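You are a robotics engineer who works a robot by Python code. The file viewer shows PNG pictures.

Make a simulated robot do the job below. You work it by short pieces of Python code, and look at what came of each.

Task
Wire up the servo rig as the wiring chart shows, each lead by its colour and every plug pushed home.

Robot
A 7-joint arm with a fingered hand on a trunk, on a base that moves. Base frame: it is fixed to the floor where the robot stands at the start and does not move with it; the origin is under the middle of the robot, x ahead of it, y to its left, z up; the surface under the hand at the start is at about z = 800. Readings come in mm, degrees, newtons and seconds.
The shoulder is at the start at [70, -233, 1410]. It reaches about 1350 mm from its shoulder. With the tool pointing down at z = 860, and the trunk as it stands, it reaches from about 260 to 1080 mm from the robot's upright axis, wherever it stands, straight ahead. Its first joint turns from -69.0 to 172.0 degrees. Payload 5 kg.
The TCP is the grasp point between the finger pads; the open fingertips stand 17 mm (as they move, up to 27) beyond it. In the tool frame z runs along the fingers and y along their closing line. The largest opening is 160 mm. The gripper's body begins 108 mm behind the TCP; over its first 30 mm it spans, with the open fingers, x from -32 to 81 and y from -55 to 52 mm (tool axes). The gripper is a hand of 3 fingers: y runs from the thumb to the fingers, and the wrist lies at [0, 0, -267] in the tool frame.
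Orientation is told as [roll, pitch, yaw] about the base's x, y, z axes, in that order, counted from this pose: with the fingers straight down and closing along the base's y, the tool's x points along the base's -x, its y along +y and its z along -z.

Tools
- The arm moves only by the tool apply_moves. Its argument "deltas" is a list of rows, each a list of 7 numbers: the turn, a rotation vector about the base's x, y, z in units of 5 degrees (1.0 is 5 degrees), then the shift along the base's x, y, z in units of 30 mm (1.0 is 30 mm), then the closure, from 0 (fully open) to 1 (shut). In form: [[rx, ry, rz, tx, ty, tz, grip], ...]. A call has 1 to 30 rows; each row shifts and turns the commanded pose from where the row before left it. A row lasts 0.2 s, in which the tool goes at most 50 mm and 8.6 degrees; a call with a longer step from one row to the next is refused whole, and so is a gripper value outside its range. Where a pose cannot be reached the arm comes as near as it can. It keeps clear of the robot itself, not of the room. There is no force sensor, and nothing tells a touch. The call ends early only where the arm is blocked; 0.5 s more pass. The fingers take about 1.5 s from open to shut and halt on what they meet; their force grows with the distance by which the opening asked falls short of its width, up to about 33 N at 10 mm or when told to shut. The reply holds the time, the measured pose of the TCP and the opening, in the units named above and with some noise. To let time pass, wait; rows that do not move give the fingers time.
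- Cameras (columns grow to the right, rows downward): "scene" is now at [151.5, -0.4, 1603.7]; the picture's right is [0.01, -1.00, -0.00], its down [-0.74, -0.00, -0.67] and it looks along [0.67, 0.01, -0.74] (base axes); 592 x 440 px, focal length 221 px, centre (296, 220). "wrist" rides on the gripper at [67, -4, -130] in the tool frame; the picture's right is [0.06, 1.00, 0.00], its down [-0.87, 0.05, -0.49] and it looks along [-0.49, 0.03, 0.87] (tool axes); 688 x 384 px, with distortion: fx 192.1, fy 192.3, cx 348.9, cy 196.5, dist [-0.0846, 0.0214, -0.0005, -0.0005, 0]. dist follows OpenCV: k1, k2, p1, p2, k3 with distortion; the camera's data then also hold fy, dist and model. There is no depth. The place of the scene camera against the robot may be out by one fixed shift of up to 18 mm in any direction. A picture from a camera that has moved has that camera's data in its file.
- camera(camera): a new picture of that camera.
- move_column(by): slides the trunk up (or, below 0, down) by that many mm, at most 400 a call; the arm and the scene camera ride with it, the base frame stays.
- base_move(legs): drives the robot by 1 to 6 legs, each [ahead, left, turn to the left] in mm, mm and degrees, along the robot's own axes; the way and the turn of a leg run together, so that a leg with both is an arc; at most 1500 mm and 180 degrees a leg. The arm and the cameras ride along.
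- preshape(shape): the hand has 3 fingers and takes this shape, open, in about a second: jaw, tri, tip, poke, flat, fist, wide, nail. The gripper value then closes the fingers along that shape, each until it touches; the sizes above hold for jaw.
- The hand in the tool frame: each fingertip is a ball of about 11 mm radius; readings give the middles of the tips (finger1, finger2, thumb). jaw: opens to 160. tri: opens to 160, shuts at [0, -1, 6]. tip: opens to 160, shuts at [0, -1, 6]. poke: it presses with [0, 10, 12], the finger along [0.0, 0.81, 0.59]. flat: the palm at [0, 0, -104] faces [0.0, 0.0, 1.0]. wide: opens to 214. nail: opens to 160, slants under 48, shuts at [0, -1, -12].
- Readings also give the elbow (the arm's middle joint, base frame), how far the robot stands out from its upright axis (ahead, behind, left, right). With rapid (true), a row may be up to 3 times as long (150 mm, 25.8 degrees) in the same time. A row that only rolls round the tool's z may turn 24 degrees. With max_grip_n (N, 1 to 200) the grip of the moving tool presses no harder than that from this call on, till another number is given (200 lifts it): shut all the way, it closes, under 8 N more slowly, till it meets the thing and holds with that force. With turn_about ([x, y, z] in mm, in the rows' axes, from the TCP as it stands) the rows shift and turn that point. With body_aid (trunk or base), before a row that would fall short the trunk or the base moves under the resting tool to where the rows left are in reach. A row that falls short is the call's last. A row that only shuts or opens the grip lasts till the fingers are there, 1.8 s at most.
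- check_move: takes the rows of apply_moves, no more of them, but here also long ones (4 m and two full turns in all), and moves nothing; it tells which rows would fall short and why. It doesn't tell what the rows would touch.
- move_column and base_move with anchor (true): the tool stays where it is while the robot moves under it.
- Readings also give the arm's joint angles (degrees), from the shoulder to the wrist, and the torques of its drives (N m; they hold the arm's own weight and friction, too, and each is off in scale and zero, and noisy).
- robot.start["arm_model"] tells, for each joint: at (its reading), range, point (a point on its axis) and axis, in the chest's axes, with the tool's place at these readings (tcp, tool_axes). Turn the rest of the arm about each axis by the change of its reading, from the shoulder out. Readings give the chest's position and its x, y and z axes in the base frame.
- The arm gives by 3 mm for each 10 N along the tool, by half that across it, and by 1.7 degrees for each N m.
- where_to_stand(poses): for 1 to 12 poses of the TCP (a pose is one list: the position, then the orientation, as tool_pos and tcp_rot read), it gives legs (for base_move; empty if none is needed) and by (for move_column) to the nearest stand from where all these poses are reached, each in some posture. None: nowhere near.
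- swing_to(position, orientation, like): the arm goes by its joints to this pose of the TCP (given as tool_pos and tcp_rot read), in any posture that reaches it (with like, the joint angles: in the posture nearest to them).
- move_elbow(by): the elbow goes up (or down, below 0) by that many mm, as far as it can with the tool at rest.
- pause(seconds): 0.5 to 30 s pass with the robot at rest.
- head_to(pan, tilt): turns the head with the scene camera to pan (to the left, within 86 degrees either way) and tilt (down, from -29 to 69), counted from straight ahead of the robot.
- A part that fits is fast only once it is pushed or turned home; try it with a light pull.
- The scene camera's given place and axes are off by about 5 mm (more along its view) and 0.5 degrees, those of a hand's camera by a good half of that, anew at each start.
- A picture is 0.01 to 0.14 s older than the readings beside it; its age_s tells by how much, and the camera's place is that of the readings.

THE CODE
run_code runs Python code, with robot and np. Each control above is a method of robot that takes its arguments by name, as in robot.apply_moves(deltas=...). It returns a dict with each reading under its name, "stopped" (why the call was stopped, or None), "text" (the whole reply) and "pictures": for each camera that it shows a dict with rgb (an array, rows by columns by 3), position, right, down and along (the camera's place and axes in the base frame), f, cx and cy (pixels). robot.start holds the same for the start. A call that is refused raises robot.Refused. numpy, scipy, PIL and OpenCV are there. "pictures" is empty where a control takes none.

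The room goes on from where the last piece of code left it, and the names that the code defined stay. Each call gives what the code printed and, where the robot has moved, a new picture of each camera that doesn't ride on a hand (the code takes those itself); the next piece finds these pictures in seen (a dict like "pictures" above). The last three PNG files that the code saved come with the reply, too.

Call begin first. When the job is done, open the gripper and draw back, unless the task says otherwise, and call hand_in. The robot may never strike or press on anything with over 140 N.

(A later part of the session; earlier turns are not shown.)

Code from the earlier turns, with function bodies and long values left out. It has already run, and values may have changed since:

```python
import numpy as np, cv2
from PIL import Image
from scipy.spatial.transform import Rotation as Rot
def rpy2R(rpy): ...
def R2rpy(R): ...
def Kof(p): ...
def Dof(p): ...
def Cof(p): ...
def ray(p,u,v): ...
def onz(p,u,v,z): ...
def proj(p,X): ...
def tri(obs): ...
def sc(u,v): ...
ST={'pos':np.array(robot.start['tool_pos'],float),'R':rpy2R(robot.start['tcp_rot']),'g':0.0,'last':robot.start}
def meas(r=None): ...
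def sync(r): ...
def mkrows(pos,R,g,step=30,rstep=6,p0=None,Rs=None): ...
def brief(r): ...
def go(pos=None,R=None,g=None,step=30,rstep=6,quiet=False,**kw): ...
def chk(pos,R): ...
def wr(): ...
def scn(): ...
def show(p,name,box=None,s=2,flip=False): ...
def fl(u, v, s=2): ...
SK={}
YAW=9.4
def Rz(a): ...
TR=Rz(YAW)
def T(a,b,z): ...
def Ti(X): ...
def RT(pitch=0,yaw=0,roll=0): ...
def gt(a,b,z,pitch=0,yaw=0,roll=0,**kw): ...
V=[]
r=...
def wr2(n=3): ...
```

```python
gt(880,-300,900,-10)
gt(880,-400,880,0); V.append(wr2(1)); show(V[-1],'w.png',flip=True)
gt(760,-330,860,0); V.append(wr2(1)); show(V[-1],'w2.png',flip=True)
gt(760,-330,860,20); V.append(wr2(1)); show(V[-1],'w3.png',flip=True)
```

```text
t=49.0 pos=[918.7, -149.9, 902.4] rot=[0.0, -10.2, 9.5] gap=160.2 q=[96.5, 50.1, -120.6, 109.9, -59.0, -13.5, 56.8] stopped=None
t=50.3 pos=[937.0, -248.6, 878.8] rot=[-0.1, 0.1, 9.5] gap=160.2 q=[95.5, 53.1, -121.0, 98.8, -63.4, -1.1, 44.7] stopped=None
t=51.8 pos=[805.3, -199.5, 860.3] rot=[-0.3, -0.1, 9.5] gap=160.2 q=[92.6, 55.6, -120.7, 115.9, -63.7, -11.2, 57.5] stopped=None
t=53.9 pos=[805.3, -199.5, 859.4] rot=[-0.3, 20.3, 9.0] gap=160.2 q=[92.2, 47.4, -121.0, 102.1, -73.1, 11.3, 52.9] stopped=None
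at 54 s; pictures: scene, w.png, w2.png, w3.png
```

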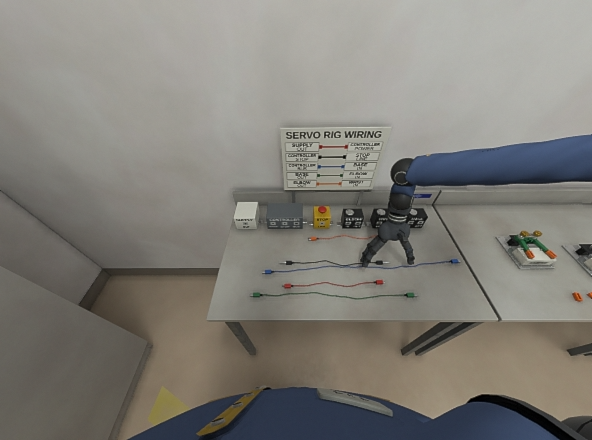

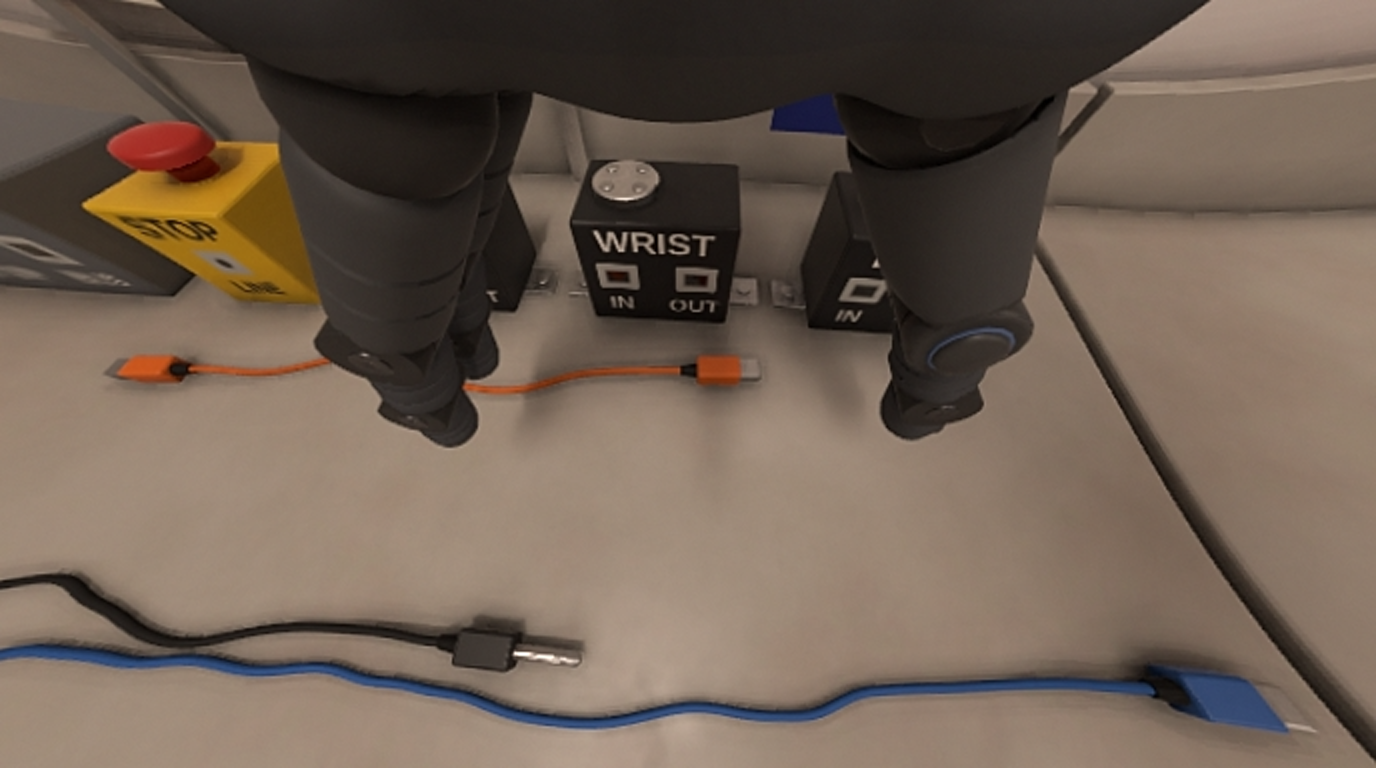

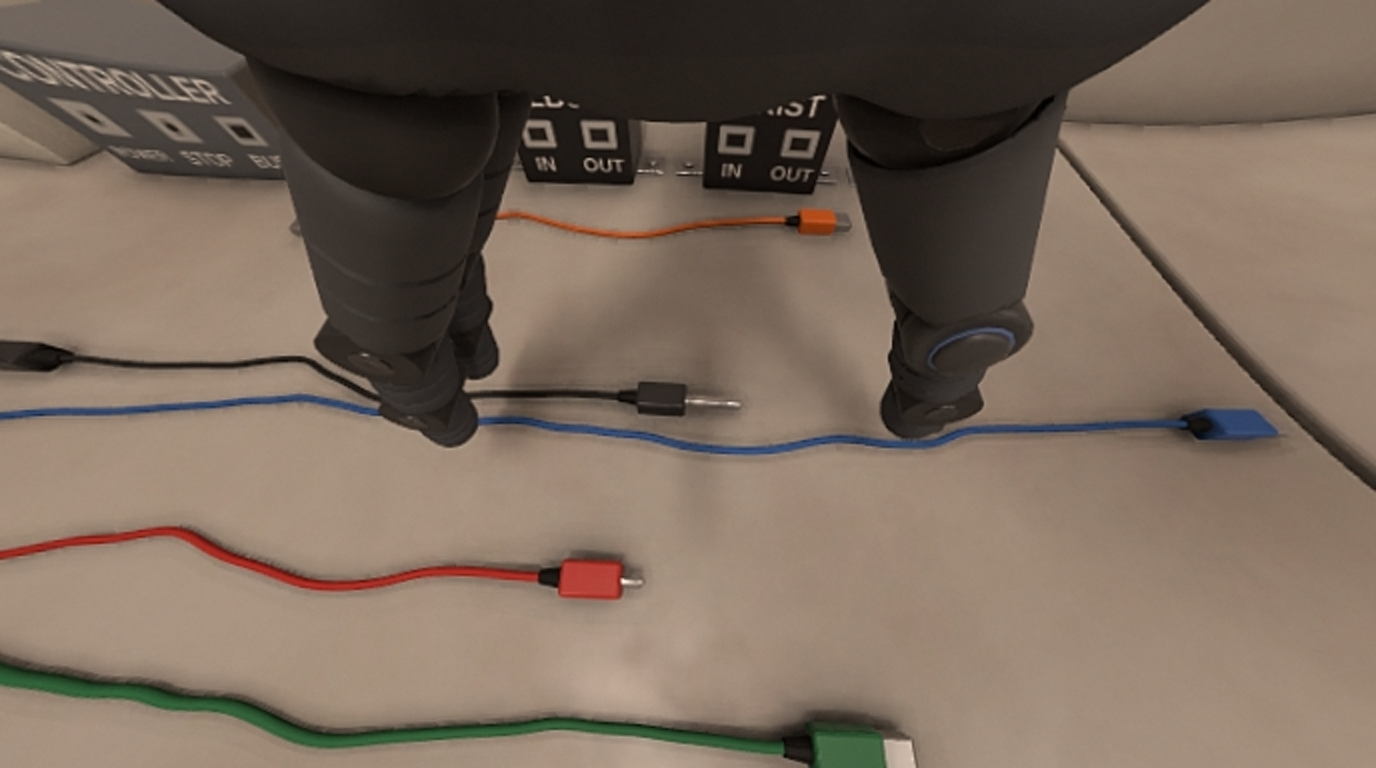

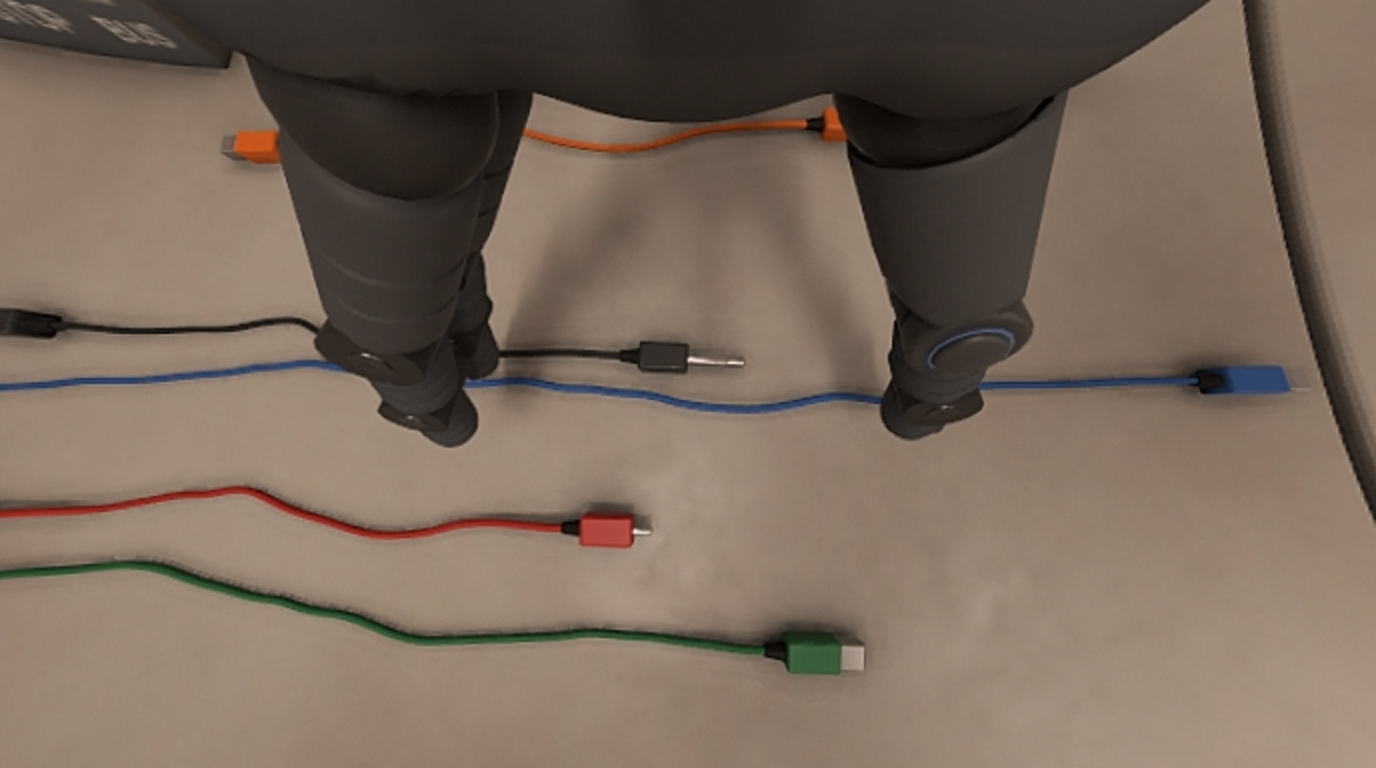

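```python
def warp(p,O,ex,ey,w,h,res):
    # pixel (i,j) -> O + ex*(i-w/2)*res + ey*(j-h/2)*res
    i,j=np.meshgrid(np.arange(w)-w/2,np.arange(h)-h/2)
    X=O+i[...,None]*res*np.array(ex)+j[...,None]*res*np.array(ey)
    Xc=(X-np.array(p['position']))@Cof(p)
    x=Xc[...,0]/Xc[...,2];y=Xc[...,1]/Xc[...,2];r2=x*x+y*y
    k1,k2,p1,p2,k3=Dof(p);K=Kof(p)
    f=1+k1*r2+k2*r2*r2
    u=K[0,0]*(x*f+2*p1*x*y+p2*(r2+2*x*x))+K[0,2]; v=K[1,1]*(y*f+p1*(r2+2*y*y)+2*p2*x*y)+K[1,2]
    u[Xc[...,2]<=0]=-100
    return cv2.remap(p['rgb'],u.astype(np.float32),v.astype(np.float32),cv2.INTER_CUBIC)
def grid(im,res,c0,c1,step=10,sx=-1,sy=-1,col=(0,255,255)):
    # label ticks; c0: coordinate at centre col, c1: at centre row
    im=im.copy();h,w=im.shape[:2]
    for x in np.arange(np.ceil((c0-w/2*res)/step)*step,c0+w/2*res,step):
        i=int(round(w/2+sx*(x-c0)/res)); cv2.line(im,(i,0),(i,8),col,1); cv2.line(im,(i,h-8),(i,h),col,1); cv2.putText(im,'%d'%x,(i-14,20),0,0.38,col,1)
    for y in np.arange(np.ceil((c1-h/2*res)/step)*step,c1+h/2*res,step):
        j=int(round(h/2+sy*(y-c1)/res)); cv2.line(im,(0,j),(8,j),col,1); cv2.line(im,(w-8,j),(w,j),col,1); cv2.putText(im,'%d'%y,(10,j+4),0,0.38,col,1)
    return im
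EA,EB,EZ=T(1,0,0),T(0,1,0),T(0,0,1)
def top(p,a,b,z,w=480,h=320,res=.15,gain=1.3):
    im=np.clip(warp(p,T(a,b,z),-EB,-EA,w,h,res)*gain,0,255).astype(np.uint8); return grid(im,res,b,a)
def front(p,a,b,z,w=480,h=320,res=.15,gain=1.3):
    im=np.clip(warp(p,T(a,b,z),-EB,-EZ,w,h,res)*gain,0,255).astype(np.uint8); return grid(im,res,b,z)
def sheet(ims,nc,name):
    ims=list(ims)
    while len(ims)%nc: ims.append(np.zeros_like(ims[0]))
    Image.fromarray(np.vstack([np.hstack(ims[i:i+nc]) for i in range(0,len(ims),nc)])).save(name)
o={'oR':[(V[0],1050,513),(V[1],718,370),(V[2],818,221)],'kR':[(V[1],485,650),(V[2],662,398),(V[3],663,357)],'rR':[(V[2],591,579),(V[3],606,530)]}
PL={}
for k in o:
    X,e=tri([(p,*fl(u,v)) for p,u,v in o[k]]); PL[k]=Ti(X); print(k,PL[k],e)
PL['gR']=Ti(onz(V[3],*fl(813,652),807)); print(PL['gR'])
sheet([top(V[i],*PL[k][:2],810) for k,ii in [('oR',(0,1,2)),('kR',(1,2,3)),('rR',(2,3)),('gR',(3,))] for i in ii],3,'w.png')
```

```text
oR [ 933.89 -419.64  807.66] [array([ 0.57, -0.3 ]), array([-0.32, -0.59]), array([-0.06,  0.73])]
kR [ 784.03 -318.93  808.38] [array([-0.69, -0.74]), array([-0.03,  0.17]), array([0.67, 0.4 ])]
rR [ 697.04 -297.11  813.14] [array([-0.51, -0.02]), array([ 0.44, -0.01])]
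[ 643.59 -399.78  807.  ]
at 54 s; pictures: w.png
```

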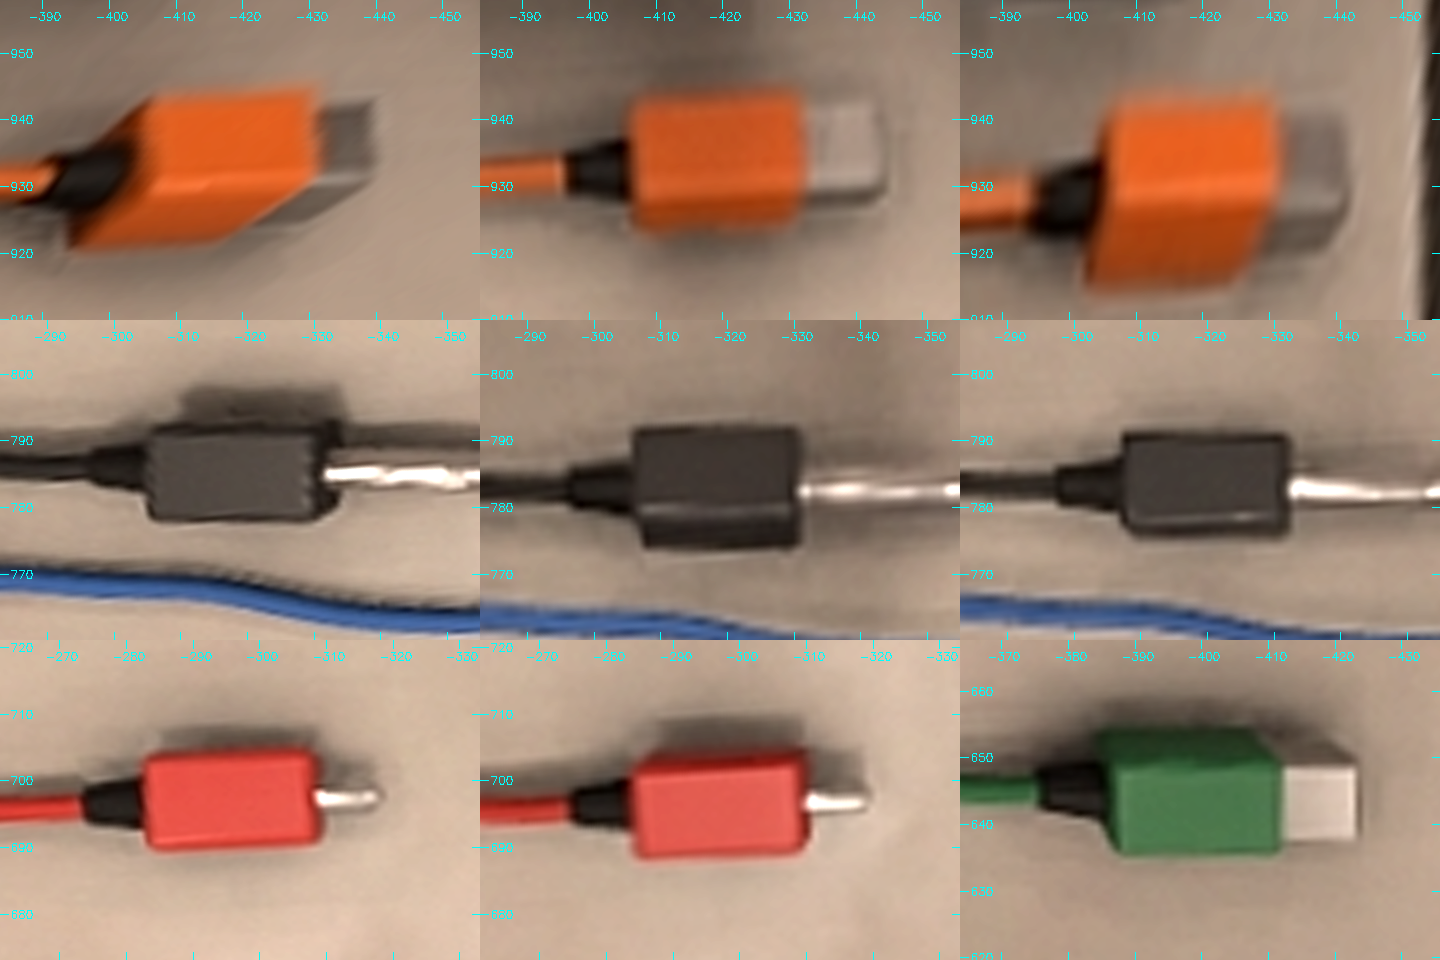

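```python
gt(720,-200,1000,10)
chk(T(520,0,1330),RT(25))
```

```text
t=56.6 pos=[745.0, -76.7, 1001.2] rot=[0.0, 10.2, 9.3] gap=160.2 q=[104.4, 44.1, -116.3, 123.6, -73.3, 9.6, 77.2] stopped=None
every row is in reach
fingertips at the last pose, as now bent (base frame): [[484.0, 173.0, 1329.0], [511.0, 178.0, 1317.0], [528.0, -4.0, 1326.0]]
at 57 s; pictures: scene
```

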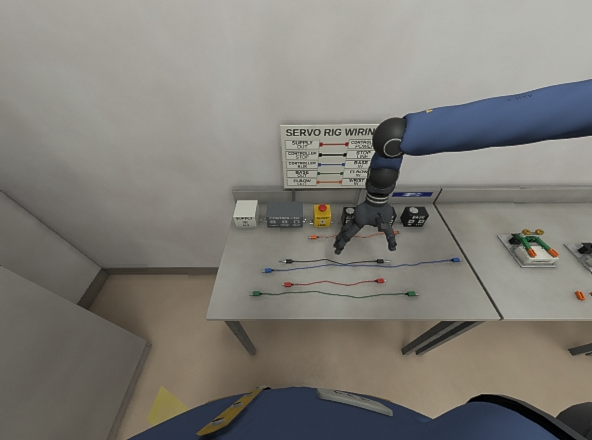

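```python
gt(580,0,1330,25)
ims=[];HS={}
for sh in ['jaw','tip','nail']:
    r=robot.preshape(shape=sh); ST['g']=0
    r=go(g=1-14/160,quiet=True); print(sh,r['finger_gap'],r['fingertips'])
    s=scn(); w=wr2(1); HS[sh]=(s,w,r)
    tp,tR=meas()
    a=grid(np.clip(warp(s,tp+tR@[0,0,-50],-tR[:,1],tR[:,2],460,400,.5)*1.5,0,255).astype(np.uint8),.5,0,-50,20,-1,1)
    b=grid(np.clip(warp(w,tp+tR@[0,0,-20],-tR[:,1],tR[:,2],700,400,.25)*2.,0,255).astype(np.uint8),.25,0,-20,10,-1,1)
    ims.append(np.hstack([a,b]))
sheet(ims,1,'w.png')
r=robot.preshape(shape='jaw'); ST['g']=0
```

```text
t=60.7 pos=[574.3, 97.3, 1328.9] rot=[-0.3, 25.2, 9.4] gap=160.2 q=[127.2, 27.8, -99.0, 126.8, -69.7, 55.9, 105.1] stopped=None
jaw 13.8 [[14.8, 16.1, 6.0], [-15.3, 15.6, 6.4], [-0.1, -17.1, 4.5]]
tip 13.1 [[14.6, 16.9, 6.0], [-14.9, 17.0, 6.1], [-0.1, -19.2, 4.5]]
nail 14.1 [[14.8, 16.9, -12.3], [-15.2, 16.5, -11.9], [0.3, -18.7, -12.6]]
at 74 s; pictures: scene, w.png
```

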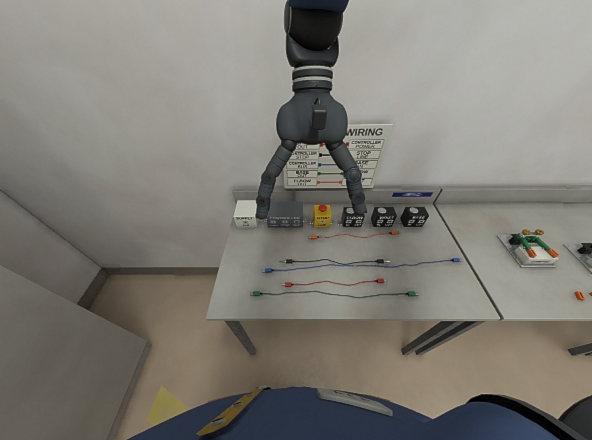

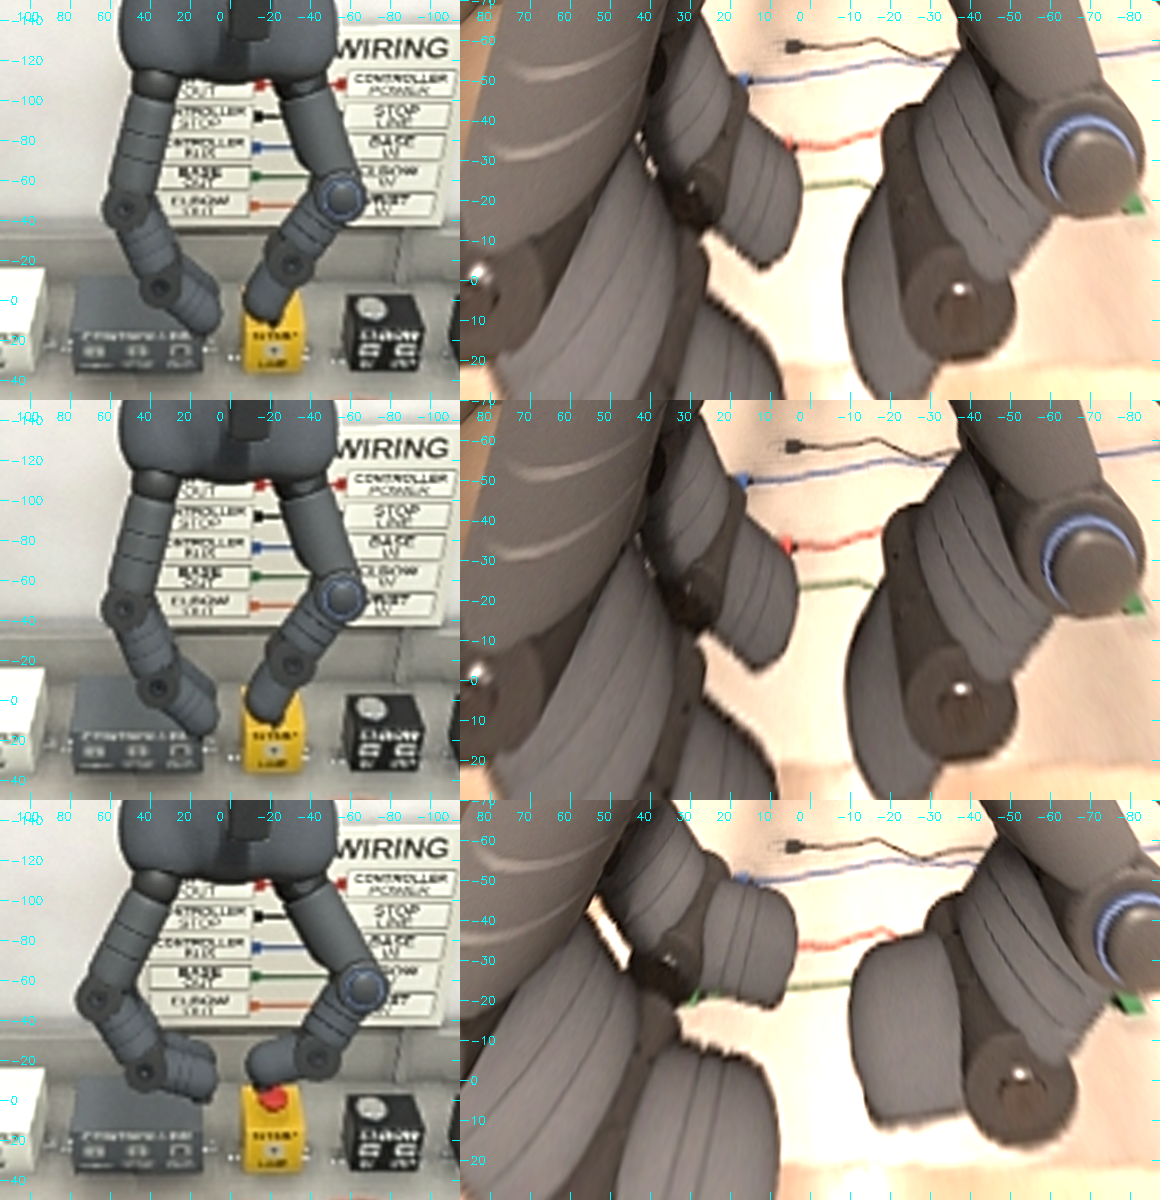

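```python
def snap():
    p=wr2(1); p['cp']=ST['pos'].copy(); p['cR']=ST['R'].copy(); p['q']=ST['last']['joint angles']; p['tips']=np.array(ST['last']['fingertips']); return p
gt(800,-235,1000,0)
gt(900,-235,900,0)
REP=[]
for d in [(10,0,0),(-10,0,0),(0,10,0),(0,-10,0),(0,0,10),(0,0,-10),(0,0,1),(0,1,0)]:
    gt(900+d[0],-235+d[1],900+d[2],0,quiet=True,step=10); gt(900,-235,900,0,quiet=True,step=10)
    REP.append(snap())
def shift(a,b):
    a=cv2.cvtColor(a,cv2.COLOR_RGB2GRAY).astype(np.float32);b=cv2.cvtColor(b,cv2.COLOR_RGB2GRAY).astype(np.float32)
    M=np.eye(2,3,dtype=np.float32)
    cc,M=cv2.findTransformECC(a,b,M,cv2.MOTION_TRANSLATION,(3,100,1e-6),None,3); return M[:,2],cc
for p in REP:
    print(Ti(p['tp']-p['cp']),R2rpy(p['tR']),shift(REP[0]['rgb'][215:300,305:400],p['rgb'][215:300,305:400]))
show(REP[0],'w.png',flip=True)
```

```text
t=78.6 pos=[830.7, -95.7, 999.4] rot=[-0.2, 0.4, 9.5] gap=159.4 q=[111.3, 43.8, -126.0, 119.5, -65.1, 3.4, 71.6] stopped=None
t=80.1 pos=[928.5, -81.9, 898.3] rot=[-0.1, 0.6, 9.5] gap=159.4 q=[99.9, 38.4, -124.0, 101.6, -61.8, 2.3, 61.4] stopped=None
[ 3.94  3.56 -0.7 ] [-0.2  0.3  9.5] (array([ 0., -0.], dtype=float32), 0.9999999415822599)
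[ 4.07  4.35 -0.5 ] [-0.3  0.4  9.6] (array([-0.17, -0.16], dtype=float32), 0.9960092828191489)
[4.05 4.85 0.4 ] [-0.1  0.4  9.5] (array([-0.97, -0.35], dtype=float32), 0.9936766629484793)
[ 2.    4.08 -0.1 ] [-0.3  0.4  9.5] (array([-0.6 ,  0.12], dtype=float32), 0.996158285331502)
[ 3.17  1.96 -1.  ] [-0.2  0.4  9.4] (array([1.33, 0.41], dtype=float32), 0.9832164724261105)
[ 4.6   2.03 -1.3 ] [-0.2  0.4  9.4] (array([ 1.3, -0.5], dtype=float32), 0.9856842730172842)
[ 3.02  2.9  -0.5 ] [-0.2  0.4  9.5] (array([ 0.63, -0.82], dtype=float32), 0.9940049423732047)
[2.19 3.44 0.9 ] [-0.2  0.4  9.5] (array([ 0.53, -0.  ], dtype=float32), 0.996431421148106)
at 89 s; pictures: scene, w.png
```

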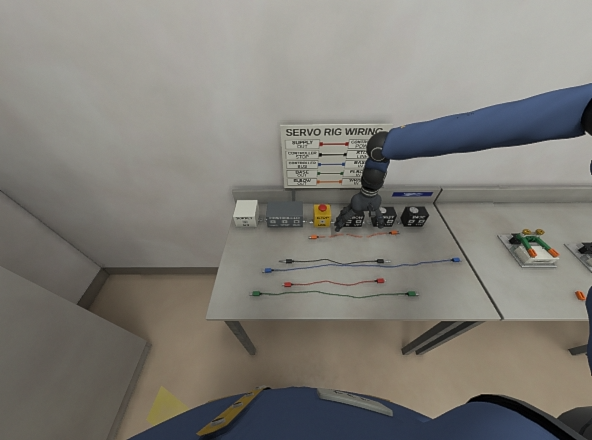

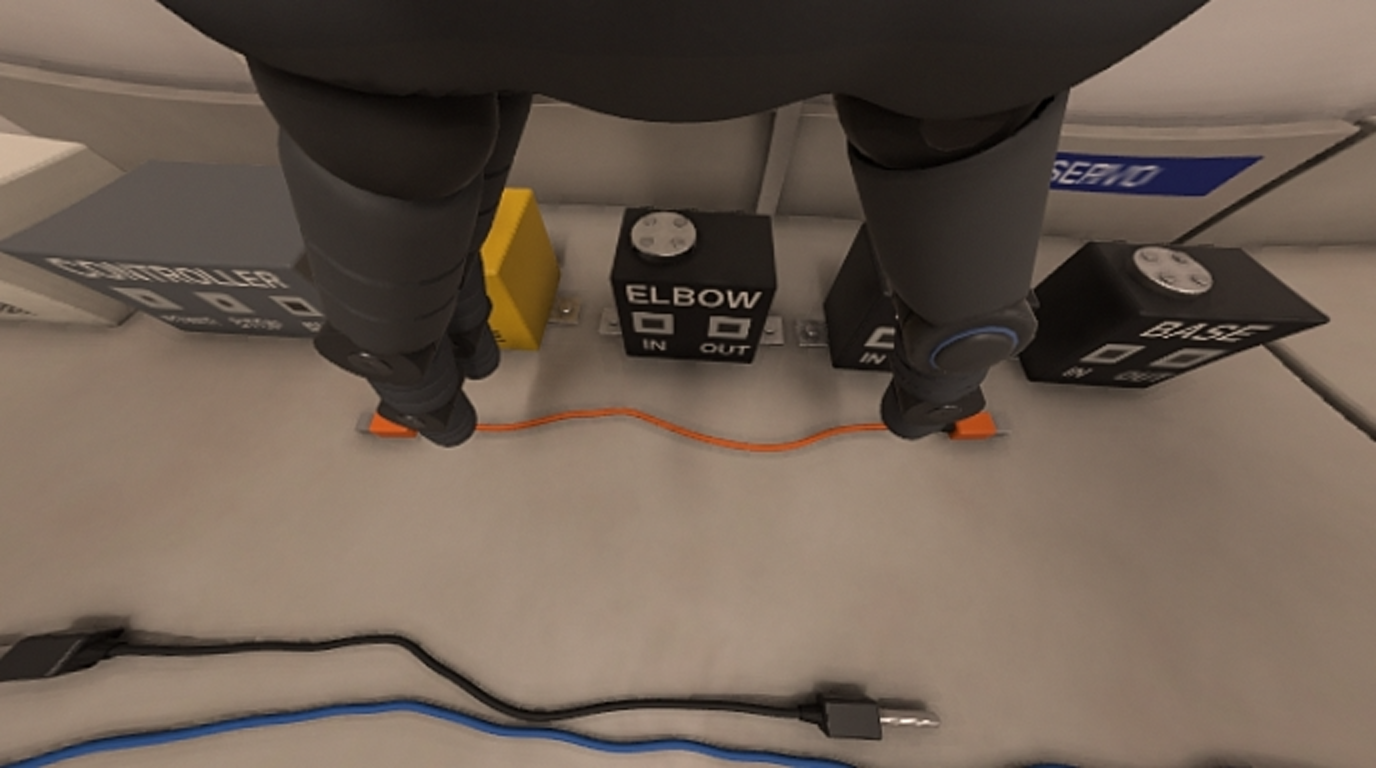

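```python
base=ST['pos'].copy()
def rel(da,db,dz,**kw): return go(ST['pos']+T(da,db,dz),**kw)
for d in [(0,0,0)]*3+[(0,.3,0)]*4+[(0,-.3,0)]*4+[(0,0,.3)]*3+[(0,0,-.3)]*3+[(1,0,0)]*5+[(-1,0,0)]*5:
    rel(*d,quiet=True); p=snap()
    print(d,Ti(p['cp']-base),Ti(p['tp']-p['cp']),R2rpy(p['tR']),shift(REP[0]['rgb'][215:300,305:400],p['rgb'][215:300,305:400])[0],ST['last']['chest position'])
    REP.append(p)
```

```text
(0, 0, 0) [0. 0. 0.] [2.31 3.52 1.  ] [-0.2  0.4  9.5] [ 0.5  -0.09] [153.2, 48.3, 1409.5]
(0, 0, 0) [0. 0. 0.] [2.31 3.52 1.3 ] [-0.2  0.4  9.5] [ 0.48 -0.33] [153.2, 48.3, 1409.5]
(0, 0, 0) [0. 0. 0.] [2.41 3.5  1.3 ] [-0.2  0.4  9.5] [ 0.53 -0.38] [153.2, 48.3, 1409.5]
(0, 0.3, 0) [-0.   0.3  0. ] [2.41 3.2  1.3 ] [-0.2  0.4  9.5] [ 0.5  -0.37] [153.2, 48.3, 1409.5]
(0, 0.3, 0) [-0.   0.6  0. ] [2.41 2.9  1.3 ] [-0.2  0.4  9.5] [ 0.48 -0.34] [153.2, 48.3, 1409.5]
(0, 0.3, 0) [-0.   0.9  0. ] [2.16 1.73 2.2 ] [-0.2  0.4  9.5] [-0.38 -0.65] [153.2, 48.3, 1409.5]
(0, 0.3, 0) [-0.   1.2  0. ] [2.18 1.53 1.7 ] [-0.2  0.4  9.5] [-0.38 -0.28] [153.2, 48.3, 1409.5]
(0, -0.3, 0) [-0.   0.9  0. ] [ 3.02  3.82 -0.6 ] [-0.2  0.4  9.5] [-0.42 -0.33] [153.2, 48.3, 1409.5]
(0, -0.3, 0) [-0.   0.6  0. ] [ 3.02  4.12 -0.6 ] [-0.2  0.4  9.5] [-0.44 -0.26] [153.2, 48.3, 1409.5]
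(0, -0.3, 0) [-0.   0.3  0. ] [ 3.02  4.42 -0.6 ] [-0.2  0.4  9.5] [-0.45 -0.31] [153.2, 48.3, 1409.5]
(0, -0.3, 0) [0. 0. 0.] [3.  2.8 1.3] [-0.2  0.4  9.5] [0.5  0.12] [153.2, 48.2, 1409.5]
(0, 0, 0.3) [0.  0.  0.3] [3.03 3.   1.3 ] [-0.2  0.4  9.5] [ 0.38 -0.15] [153.2, 48.3, 1409.5]
(0, 0, 0.3) [0.  0.  0.6] [3.08 3.29 0.6 ] [-0.2  0.4  9.5] [ 0.4  -0.46] [153.2, 48.3, 1409.5]
(0, 0, 0.3) [0.  0.  0.9] [3.08 3.29 0.3 ] [-0.2  0.4  9.5] [ 0.39 -0.45] [153.2, 48.3, 1409.5]
(0, 0, -0.3) [0.  0.  0.6] [3.07 3.19 0.6 ] [-0.2  0.4  9.5] [ 0.42 -0.46] [153.2, 48.3, 1409.5]
(0, 0, -0.3) [0.  0.  0.3] [3.07 3.19 0.9 ] [-0.2  0.4  9.5] [ 0.43 -0.46] [153.2, 48.3, 1409.5]
(0, 0, -0.3) [0. 0. 0.] [ 4.18  3.82 -0.7 ] [-0.2  0.4  9.5] [ 0.51 -0.78] [153.2, 48.3, 1409.5]
(1, 0, 0) [1. 0. 0.] [4.12 3.36 0.  ] [-0.2  0.4  9.5] [ 0.52 -1.81] [153.2, 48.3, 1409.5]
(1, 0, 0) [2. 0. 0.] [4.31 2.56 0.7 ] [-0.2  0.4  9.5] [ 0.52 -2.76] [153.2, 48.3, 1409.5]
(1, 0, 0) [3. 0. 0.] [3.31 2.56 0.7 ] [-0.2  0.4  9.5] [ 0.49 -2.75] [153.2, 48.3, 1409.5]
(1, 0, 0) [4. 0. 0.] [3.23 2.61 1.2 ] [-0.2  0.4  9.5] [ 0.58 -3.1 ] [153.2, 48.3, 1409.5]
(1, 0, 0) [5. 0. 0.] [2.27 3.51 0.2 ] [-0.2  0.4  9.5] [ 0.59 -4.08] [153.2, 48.3, 1409.5]
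(-1, 0, 0) [4. 0. 0.] [3.5  3.67 0.2 ] [-0.2  0.4  9.5] [ 0.48 -3.09] [153.2, 48.3, 1409.5]
(-1, 0, 0) [3. 0. 0.] [3.4  4.36 0.5 ] [-0.2  0.4  9.5] [ 0.33 -2.92] [153.2, 48.3, 1409.5]
(-1, 0, 0) [2. 0. 0.] [3.52 3.29 0.7 ] [-0.2  0.4  9.5] [ 0.24 -2.5 ] [153.3, 48.3, 1409.5]
(-1, 0, 0) [1. 0. 0.] [3.46 3.06 1.4 ] [-0.2  0.4  9.5] [ 0.14 -1.44] [153.2, 48.3, 1409.5]
(-1, 0, 0) [0. 0. 0.] [3.61 3.41 1.8 ] [-0.2  0.4  9.5] [ 0.07 -0.92] [153.2, 48.3, 1409.5]
at 100 s; pictures: scene
```

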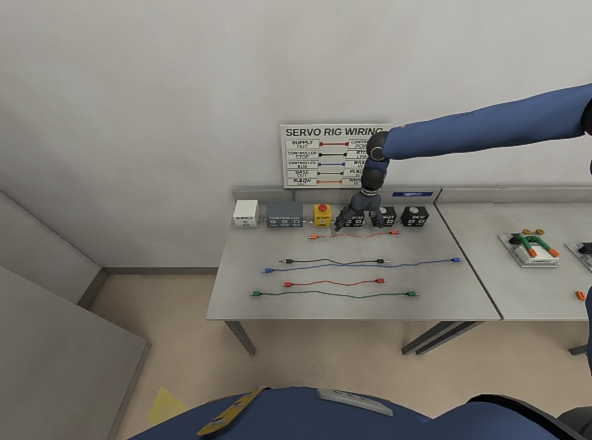

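```python
ST['pos']=ST['pos']+T(3.2,3.2,0)   # the aim really stands here
CV=[]
def view(a,b,z,pitch=0,yaw=0):
    gt(a,b,z,pitch,yaw,quiet=True); r=robot.pause(seconds=0.5); ST['last']=r; p=snap(); CV.append(p); print(len(CV)-1,Ti(p['tp']-p['cp']),r['joint angles'])
for b in [-527,-381,-235]:
    view(900,b,880,-35); view(930,b,870,-10); view(890,b+20,900,-15,20); view(890,b-20,900,-15,-20)
for b in [-90,60,130,269]:
    view(900,b,880,-35); view(930,b,870,-10); view(890,b+20,900,-15,20); view(890,b-20,900,-15,-20)
sheet([p['rgb'][::-1,::-1][::2,::2] for p in CV],4,'w.png')
```

```text
0 [-3.02  0.02  2.3 ] [92.8, 76.7, -122.7, 109.9, -28.7, -25.1, 21.0]
1 [-0.21  1.69 -0.7 ] [96.8, 61.7, -122.1, 93.2, -55.4, -3.7, 30.9]
2 [-0.61  0.94 -0.3 ] [98.1, 68.9, -121.4, 101.9, -51.5, -5.1, 11.0]
3 [-0.43  0.37 -0.1 ] [91.9, 68.1, -115.0, 100.9, -57.7, -15.7, 50.5]
4 [-1.56  0.65  0.4 ] [83.8, 66.1, -115.7, 115.5, -32.6, -38.3, 32.4]
5 [ 0.6  0.8 -0.9] [88.3, 54.5, -112.3, 98.9, -59.5, -11.6, 42.8]
6 [-0.88  1.46  0.8 ] [90.5, 60.8, -112.1, 109.1, -55.8, -13.7, 24.5]
7 [-3.24  0.29  1.1 ] [90.8, 59.5, -110.5, 109.4, -65.7, -20.5, 67.7]
8 [-1.49  1.41  0.2 ] [85.3, 52.4, -112.8, 120.0, -48.2, -46.1, 54.5]
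9 [-2.04  1.1   1.8 ] [88.5, 43.9, -110.0, 102.9, -64.5, -14.4, 57.4]
10 [-2.41 -0.05  1.5 ] [89.9, 48.8, -109.8, 112.6, -60.2, -17.7, 40.2]
11 [-0.9   1.28  0.7 ] [89.6, 46.6, -109.1, 111.8, -70.5, -22.4, 83.5]
12 [1.25 1.51 0.8 ] [86.4, 34.2, -113.4, 117.4, -61.2, -48.5, 77.0]
13 [-0.19  1.35  1.4 ] [87.3, 31.0, -108.1, 100.9, -67.7, -15.6, 68.6]
14 [-1.84  1.01  1.8 ] [89.9, 34.1, -109.3, 111.3, -63.5, -19.8, 54.1]
15 [-2.57  3.53  0.9 ] [93.4, 30.7, -112.8, 110.7, -71.6, -19.5, 99.1]
16 [-2.23  1.9   1.6 ] [90.6, 14.3, -116.9, 110.9, -68.7, -43.5, 96.3]
17 [-1.74  1.82 -0.1 ] [89.4, 15.6, -110.9, 94.8, -67.4, -12.4, 78.5]
18 [-1.35  1.56  2.3 ] [92.8, 17.6, -112.0, 105.1, -63.2, -16.8, 65.4]
19 [-2.14  2.46  0.4 ] [92.5, 14.9, -113.3, 103.1, -72.0, -17.2, 107.9]
20 [-3.38  2.13  3.1 ] [91.2, 5.2, -119.7, 105.3, -67.6, -41.1, 100.9]
21 [-2.97  3.38  2.6 ] [89.8, 7.9, -113.5, 89.8, -65.4, -10.3, 81.7]
22 [-3.53  1.04  2.7 ] [92.7, 9.7, -114.2, 100.2, -61.1, -16.1, 68.8]
23 [-2.48  3.27  0.9 ] [92.8, 7.1, -114.2, 98.1, -71.8, -14.7, 110.8]
24 [-3.6   3.25  2.8 ] [92.7, -9.4, -119.9, 93.3, -68.1, -33.1, 104.5]
25 [-2.31  4.25  2.3 ] [90.7, -6.0, -113.6, 77.7, -66.3, -4.8, 84.6]
26 [-2.19  4.23  1.2 ] [93.9, -4.8, -114.8, 88.4, -61.0, -10.3, 73.0]
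27 [-1.81  3.63  1.7 ] [91.7, -6.6, -112.9, 85.0, -73.2, -10.7, 112.3]
at 161 s; pictures: scene, w.png
```

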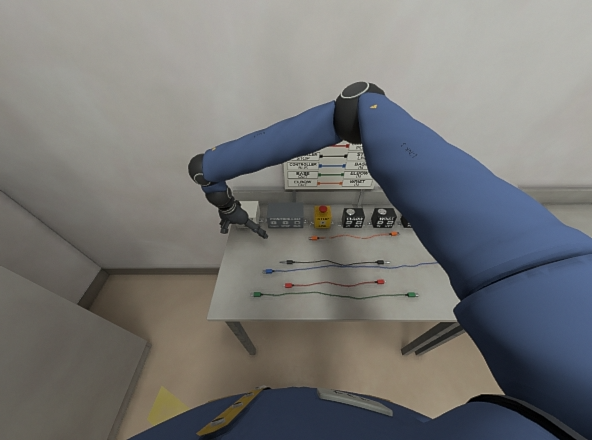

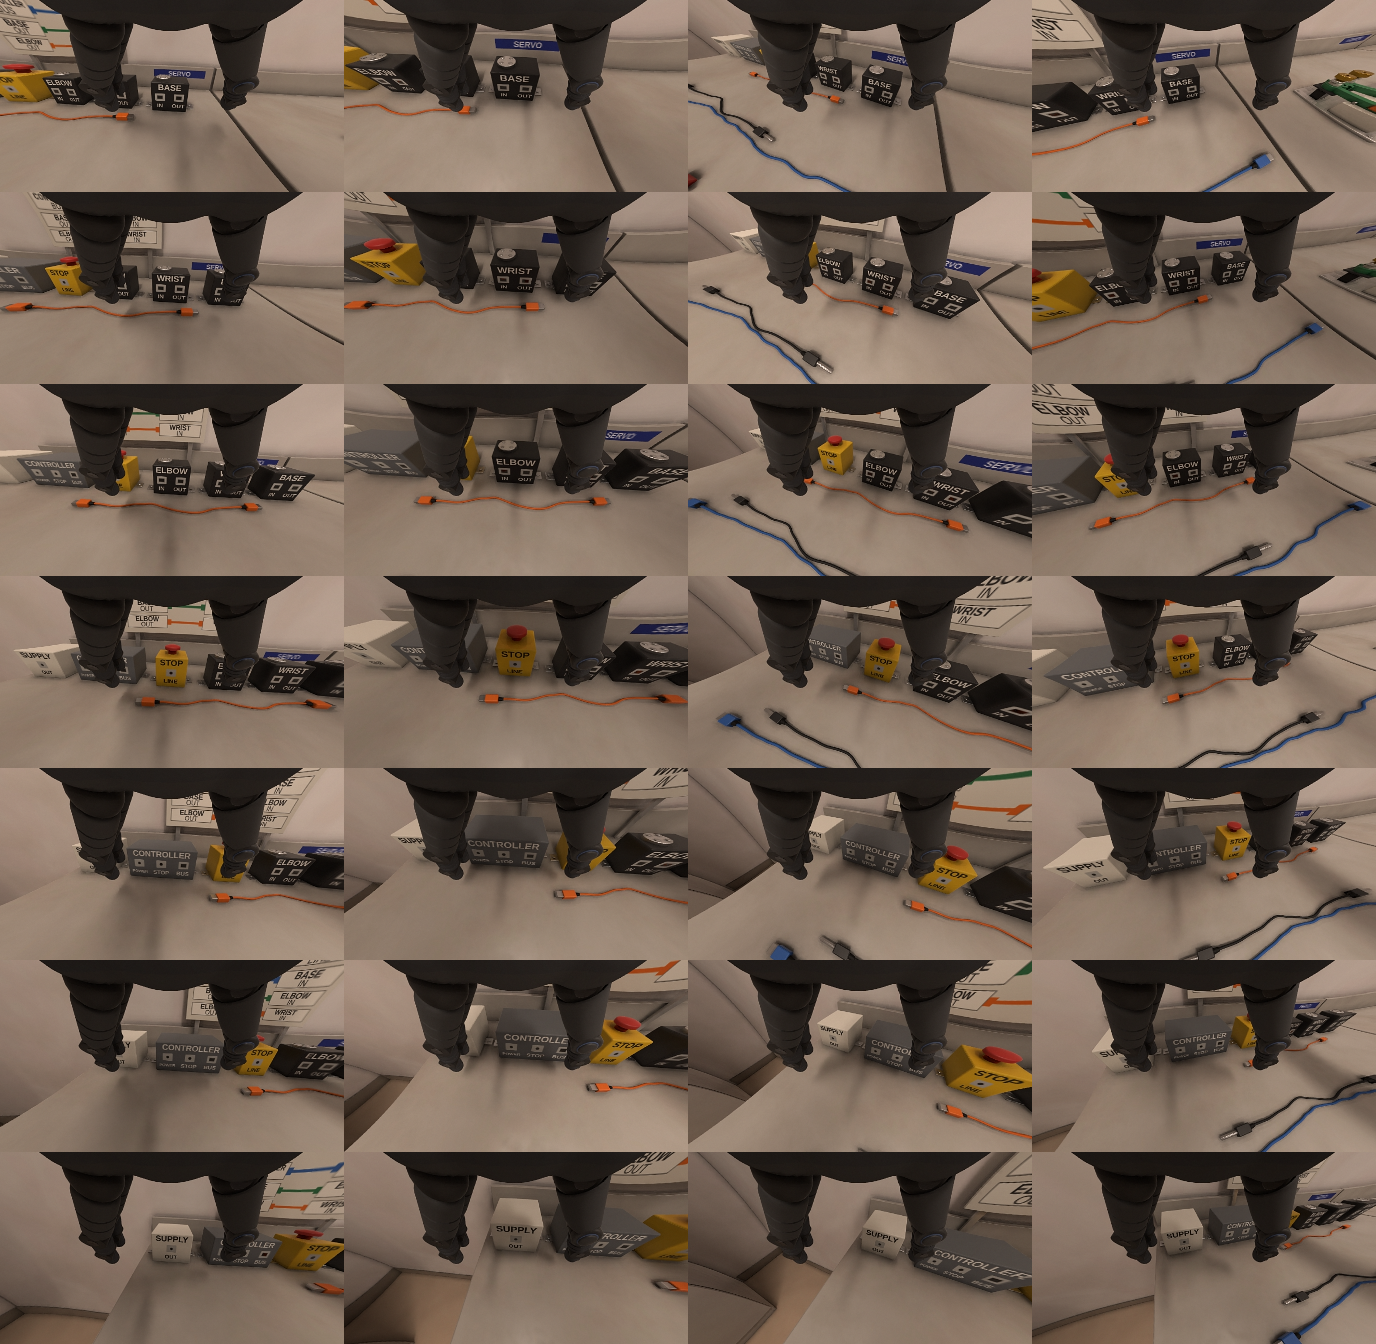

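```python
gt(850,200,1000,0); gt(850,-300,1000,0)
chk(T(850,-300,960),RT(0,100)); chk(T(850,-300,960),RT(0,-105))
view(860,-300,950,0,50); view(860,-280,950,0,90); view(860,-300,950,0,0); view(860,-330,950,0,-50); view(860,-330,950,0,-90)
SKT={k:Ti(v) for k,v in SK.items()}; SKT['bout']=SKT['bin']+[0,-46,0]
ref=dict(bin=0,bout=0,win=4,wout=4,ein=8,eout=8,stop=12,bus=16,cst=16,pow=20,sup=24)
sheet([front(CV[i],978,SKT[k][1],838,360,300,.15,1.6) for k,i in ref.items()],4,'w.png')
sheet([p['rgb'][::-1,::-1] for p in CV[-5:]],2,'w2.png')
```

```text
t=162.5 pos=[801.7, 340.2, 1001.4] rot=[-0.1, 0.0, 9.8] gap=159.5 q=[100.8, 2.8, -109.6, 94.9, -70.2, 8.9, 91.5] stopped=None
t=166.5 pos=[882.6, -152.8, 999.9] rot=[0.1, 0.0, 9.7] gap=159.5 q=[107.5, 49.5, -121.2, 112.6, -69.5, 3.4, 60.5] stopped=None
every row is in reach
fingertips at the last pose, as now bent (base frame): [[803.0, -199.0, 954.0], [794.0, -171.0, 954.0], [971.0, -123.0, 957.0]]
every row is in reach
fingertips at the last pose, as now bent (base frame): [[976.0, -148.0, 954.0], [972.0, -177.0, 954.0], [792.0, -146.0, 957.0]]
28 [-3.83  3.48  0.1 ] [105.2, 47.8, -124.2, 109.9, -65.3, 1.6, 9.2]
29 [-3.49  3.9  -0.1 ] [106.0, 45.5, -126.1, 110.2, -63.2, 2.1, -28.5]
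30 [-4.89  4.47  0.8 ] [101.7, 48.9, -119.0, 109.5, -68.9, 0.3, 58.7]
31 [-3.35  2.69  0.3 ] [98.8, 52.4, -115.1, 108.4, -71.4, -0.7, 104.5]
32 [-3.47  4.44  2.8 ] [96.8, 52.8, -112.3, 108.1, -72.9, -1.2, 144.0]
at 180 s; pictures: scene, w.png, w2.png
```

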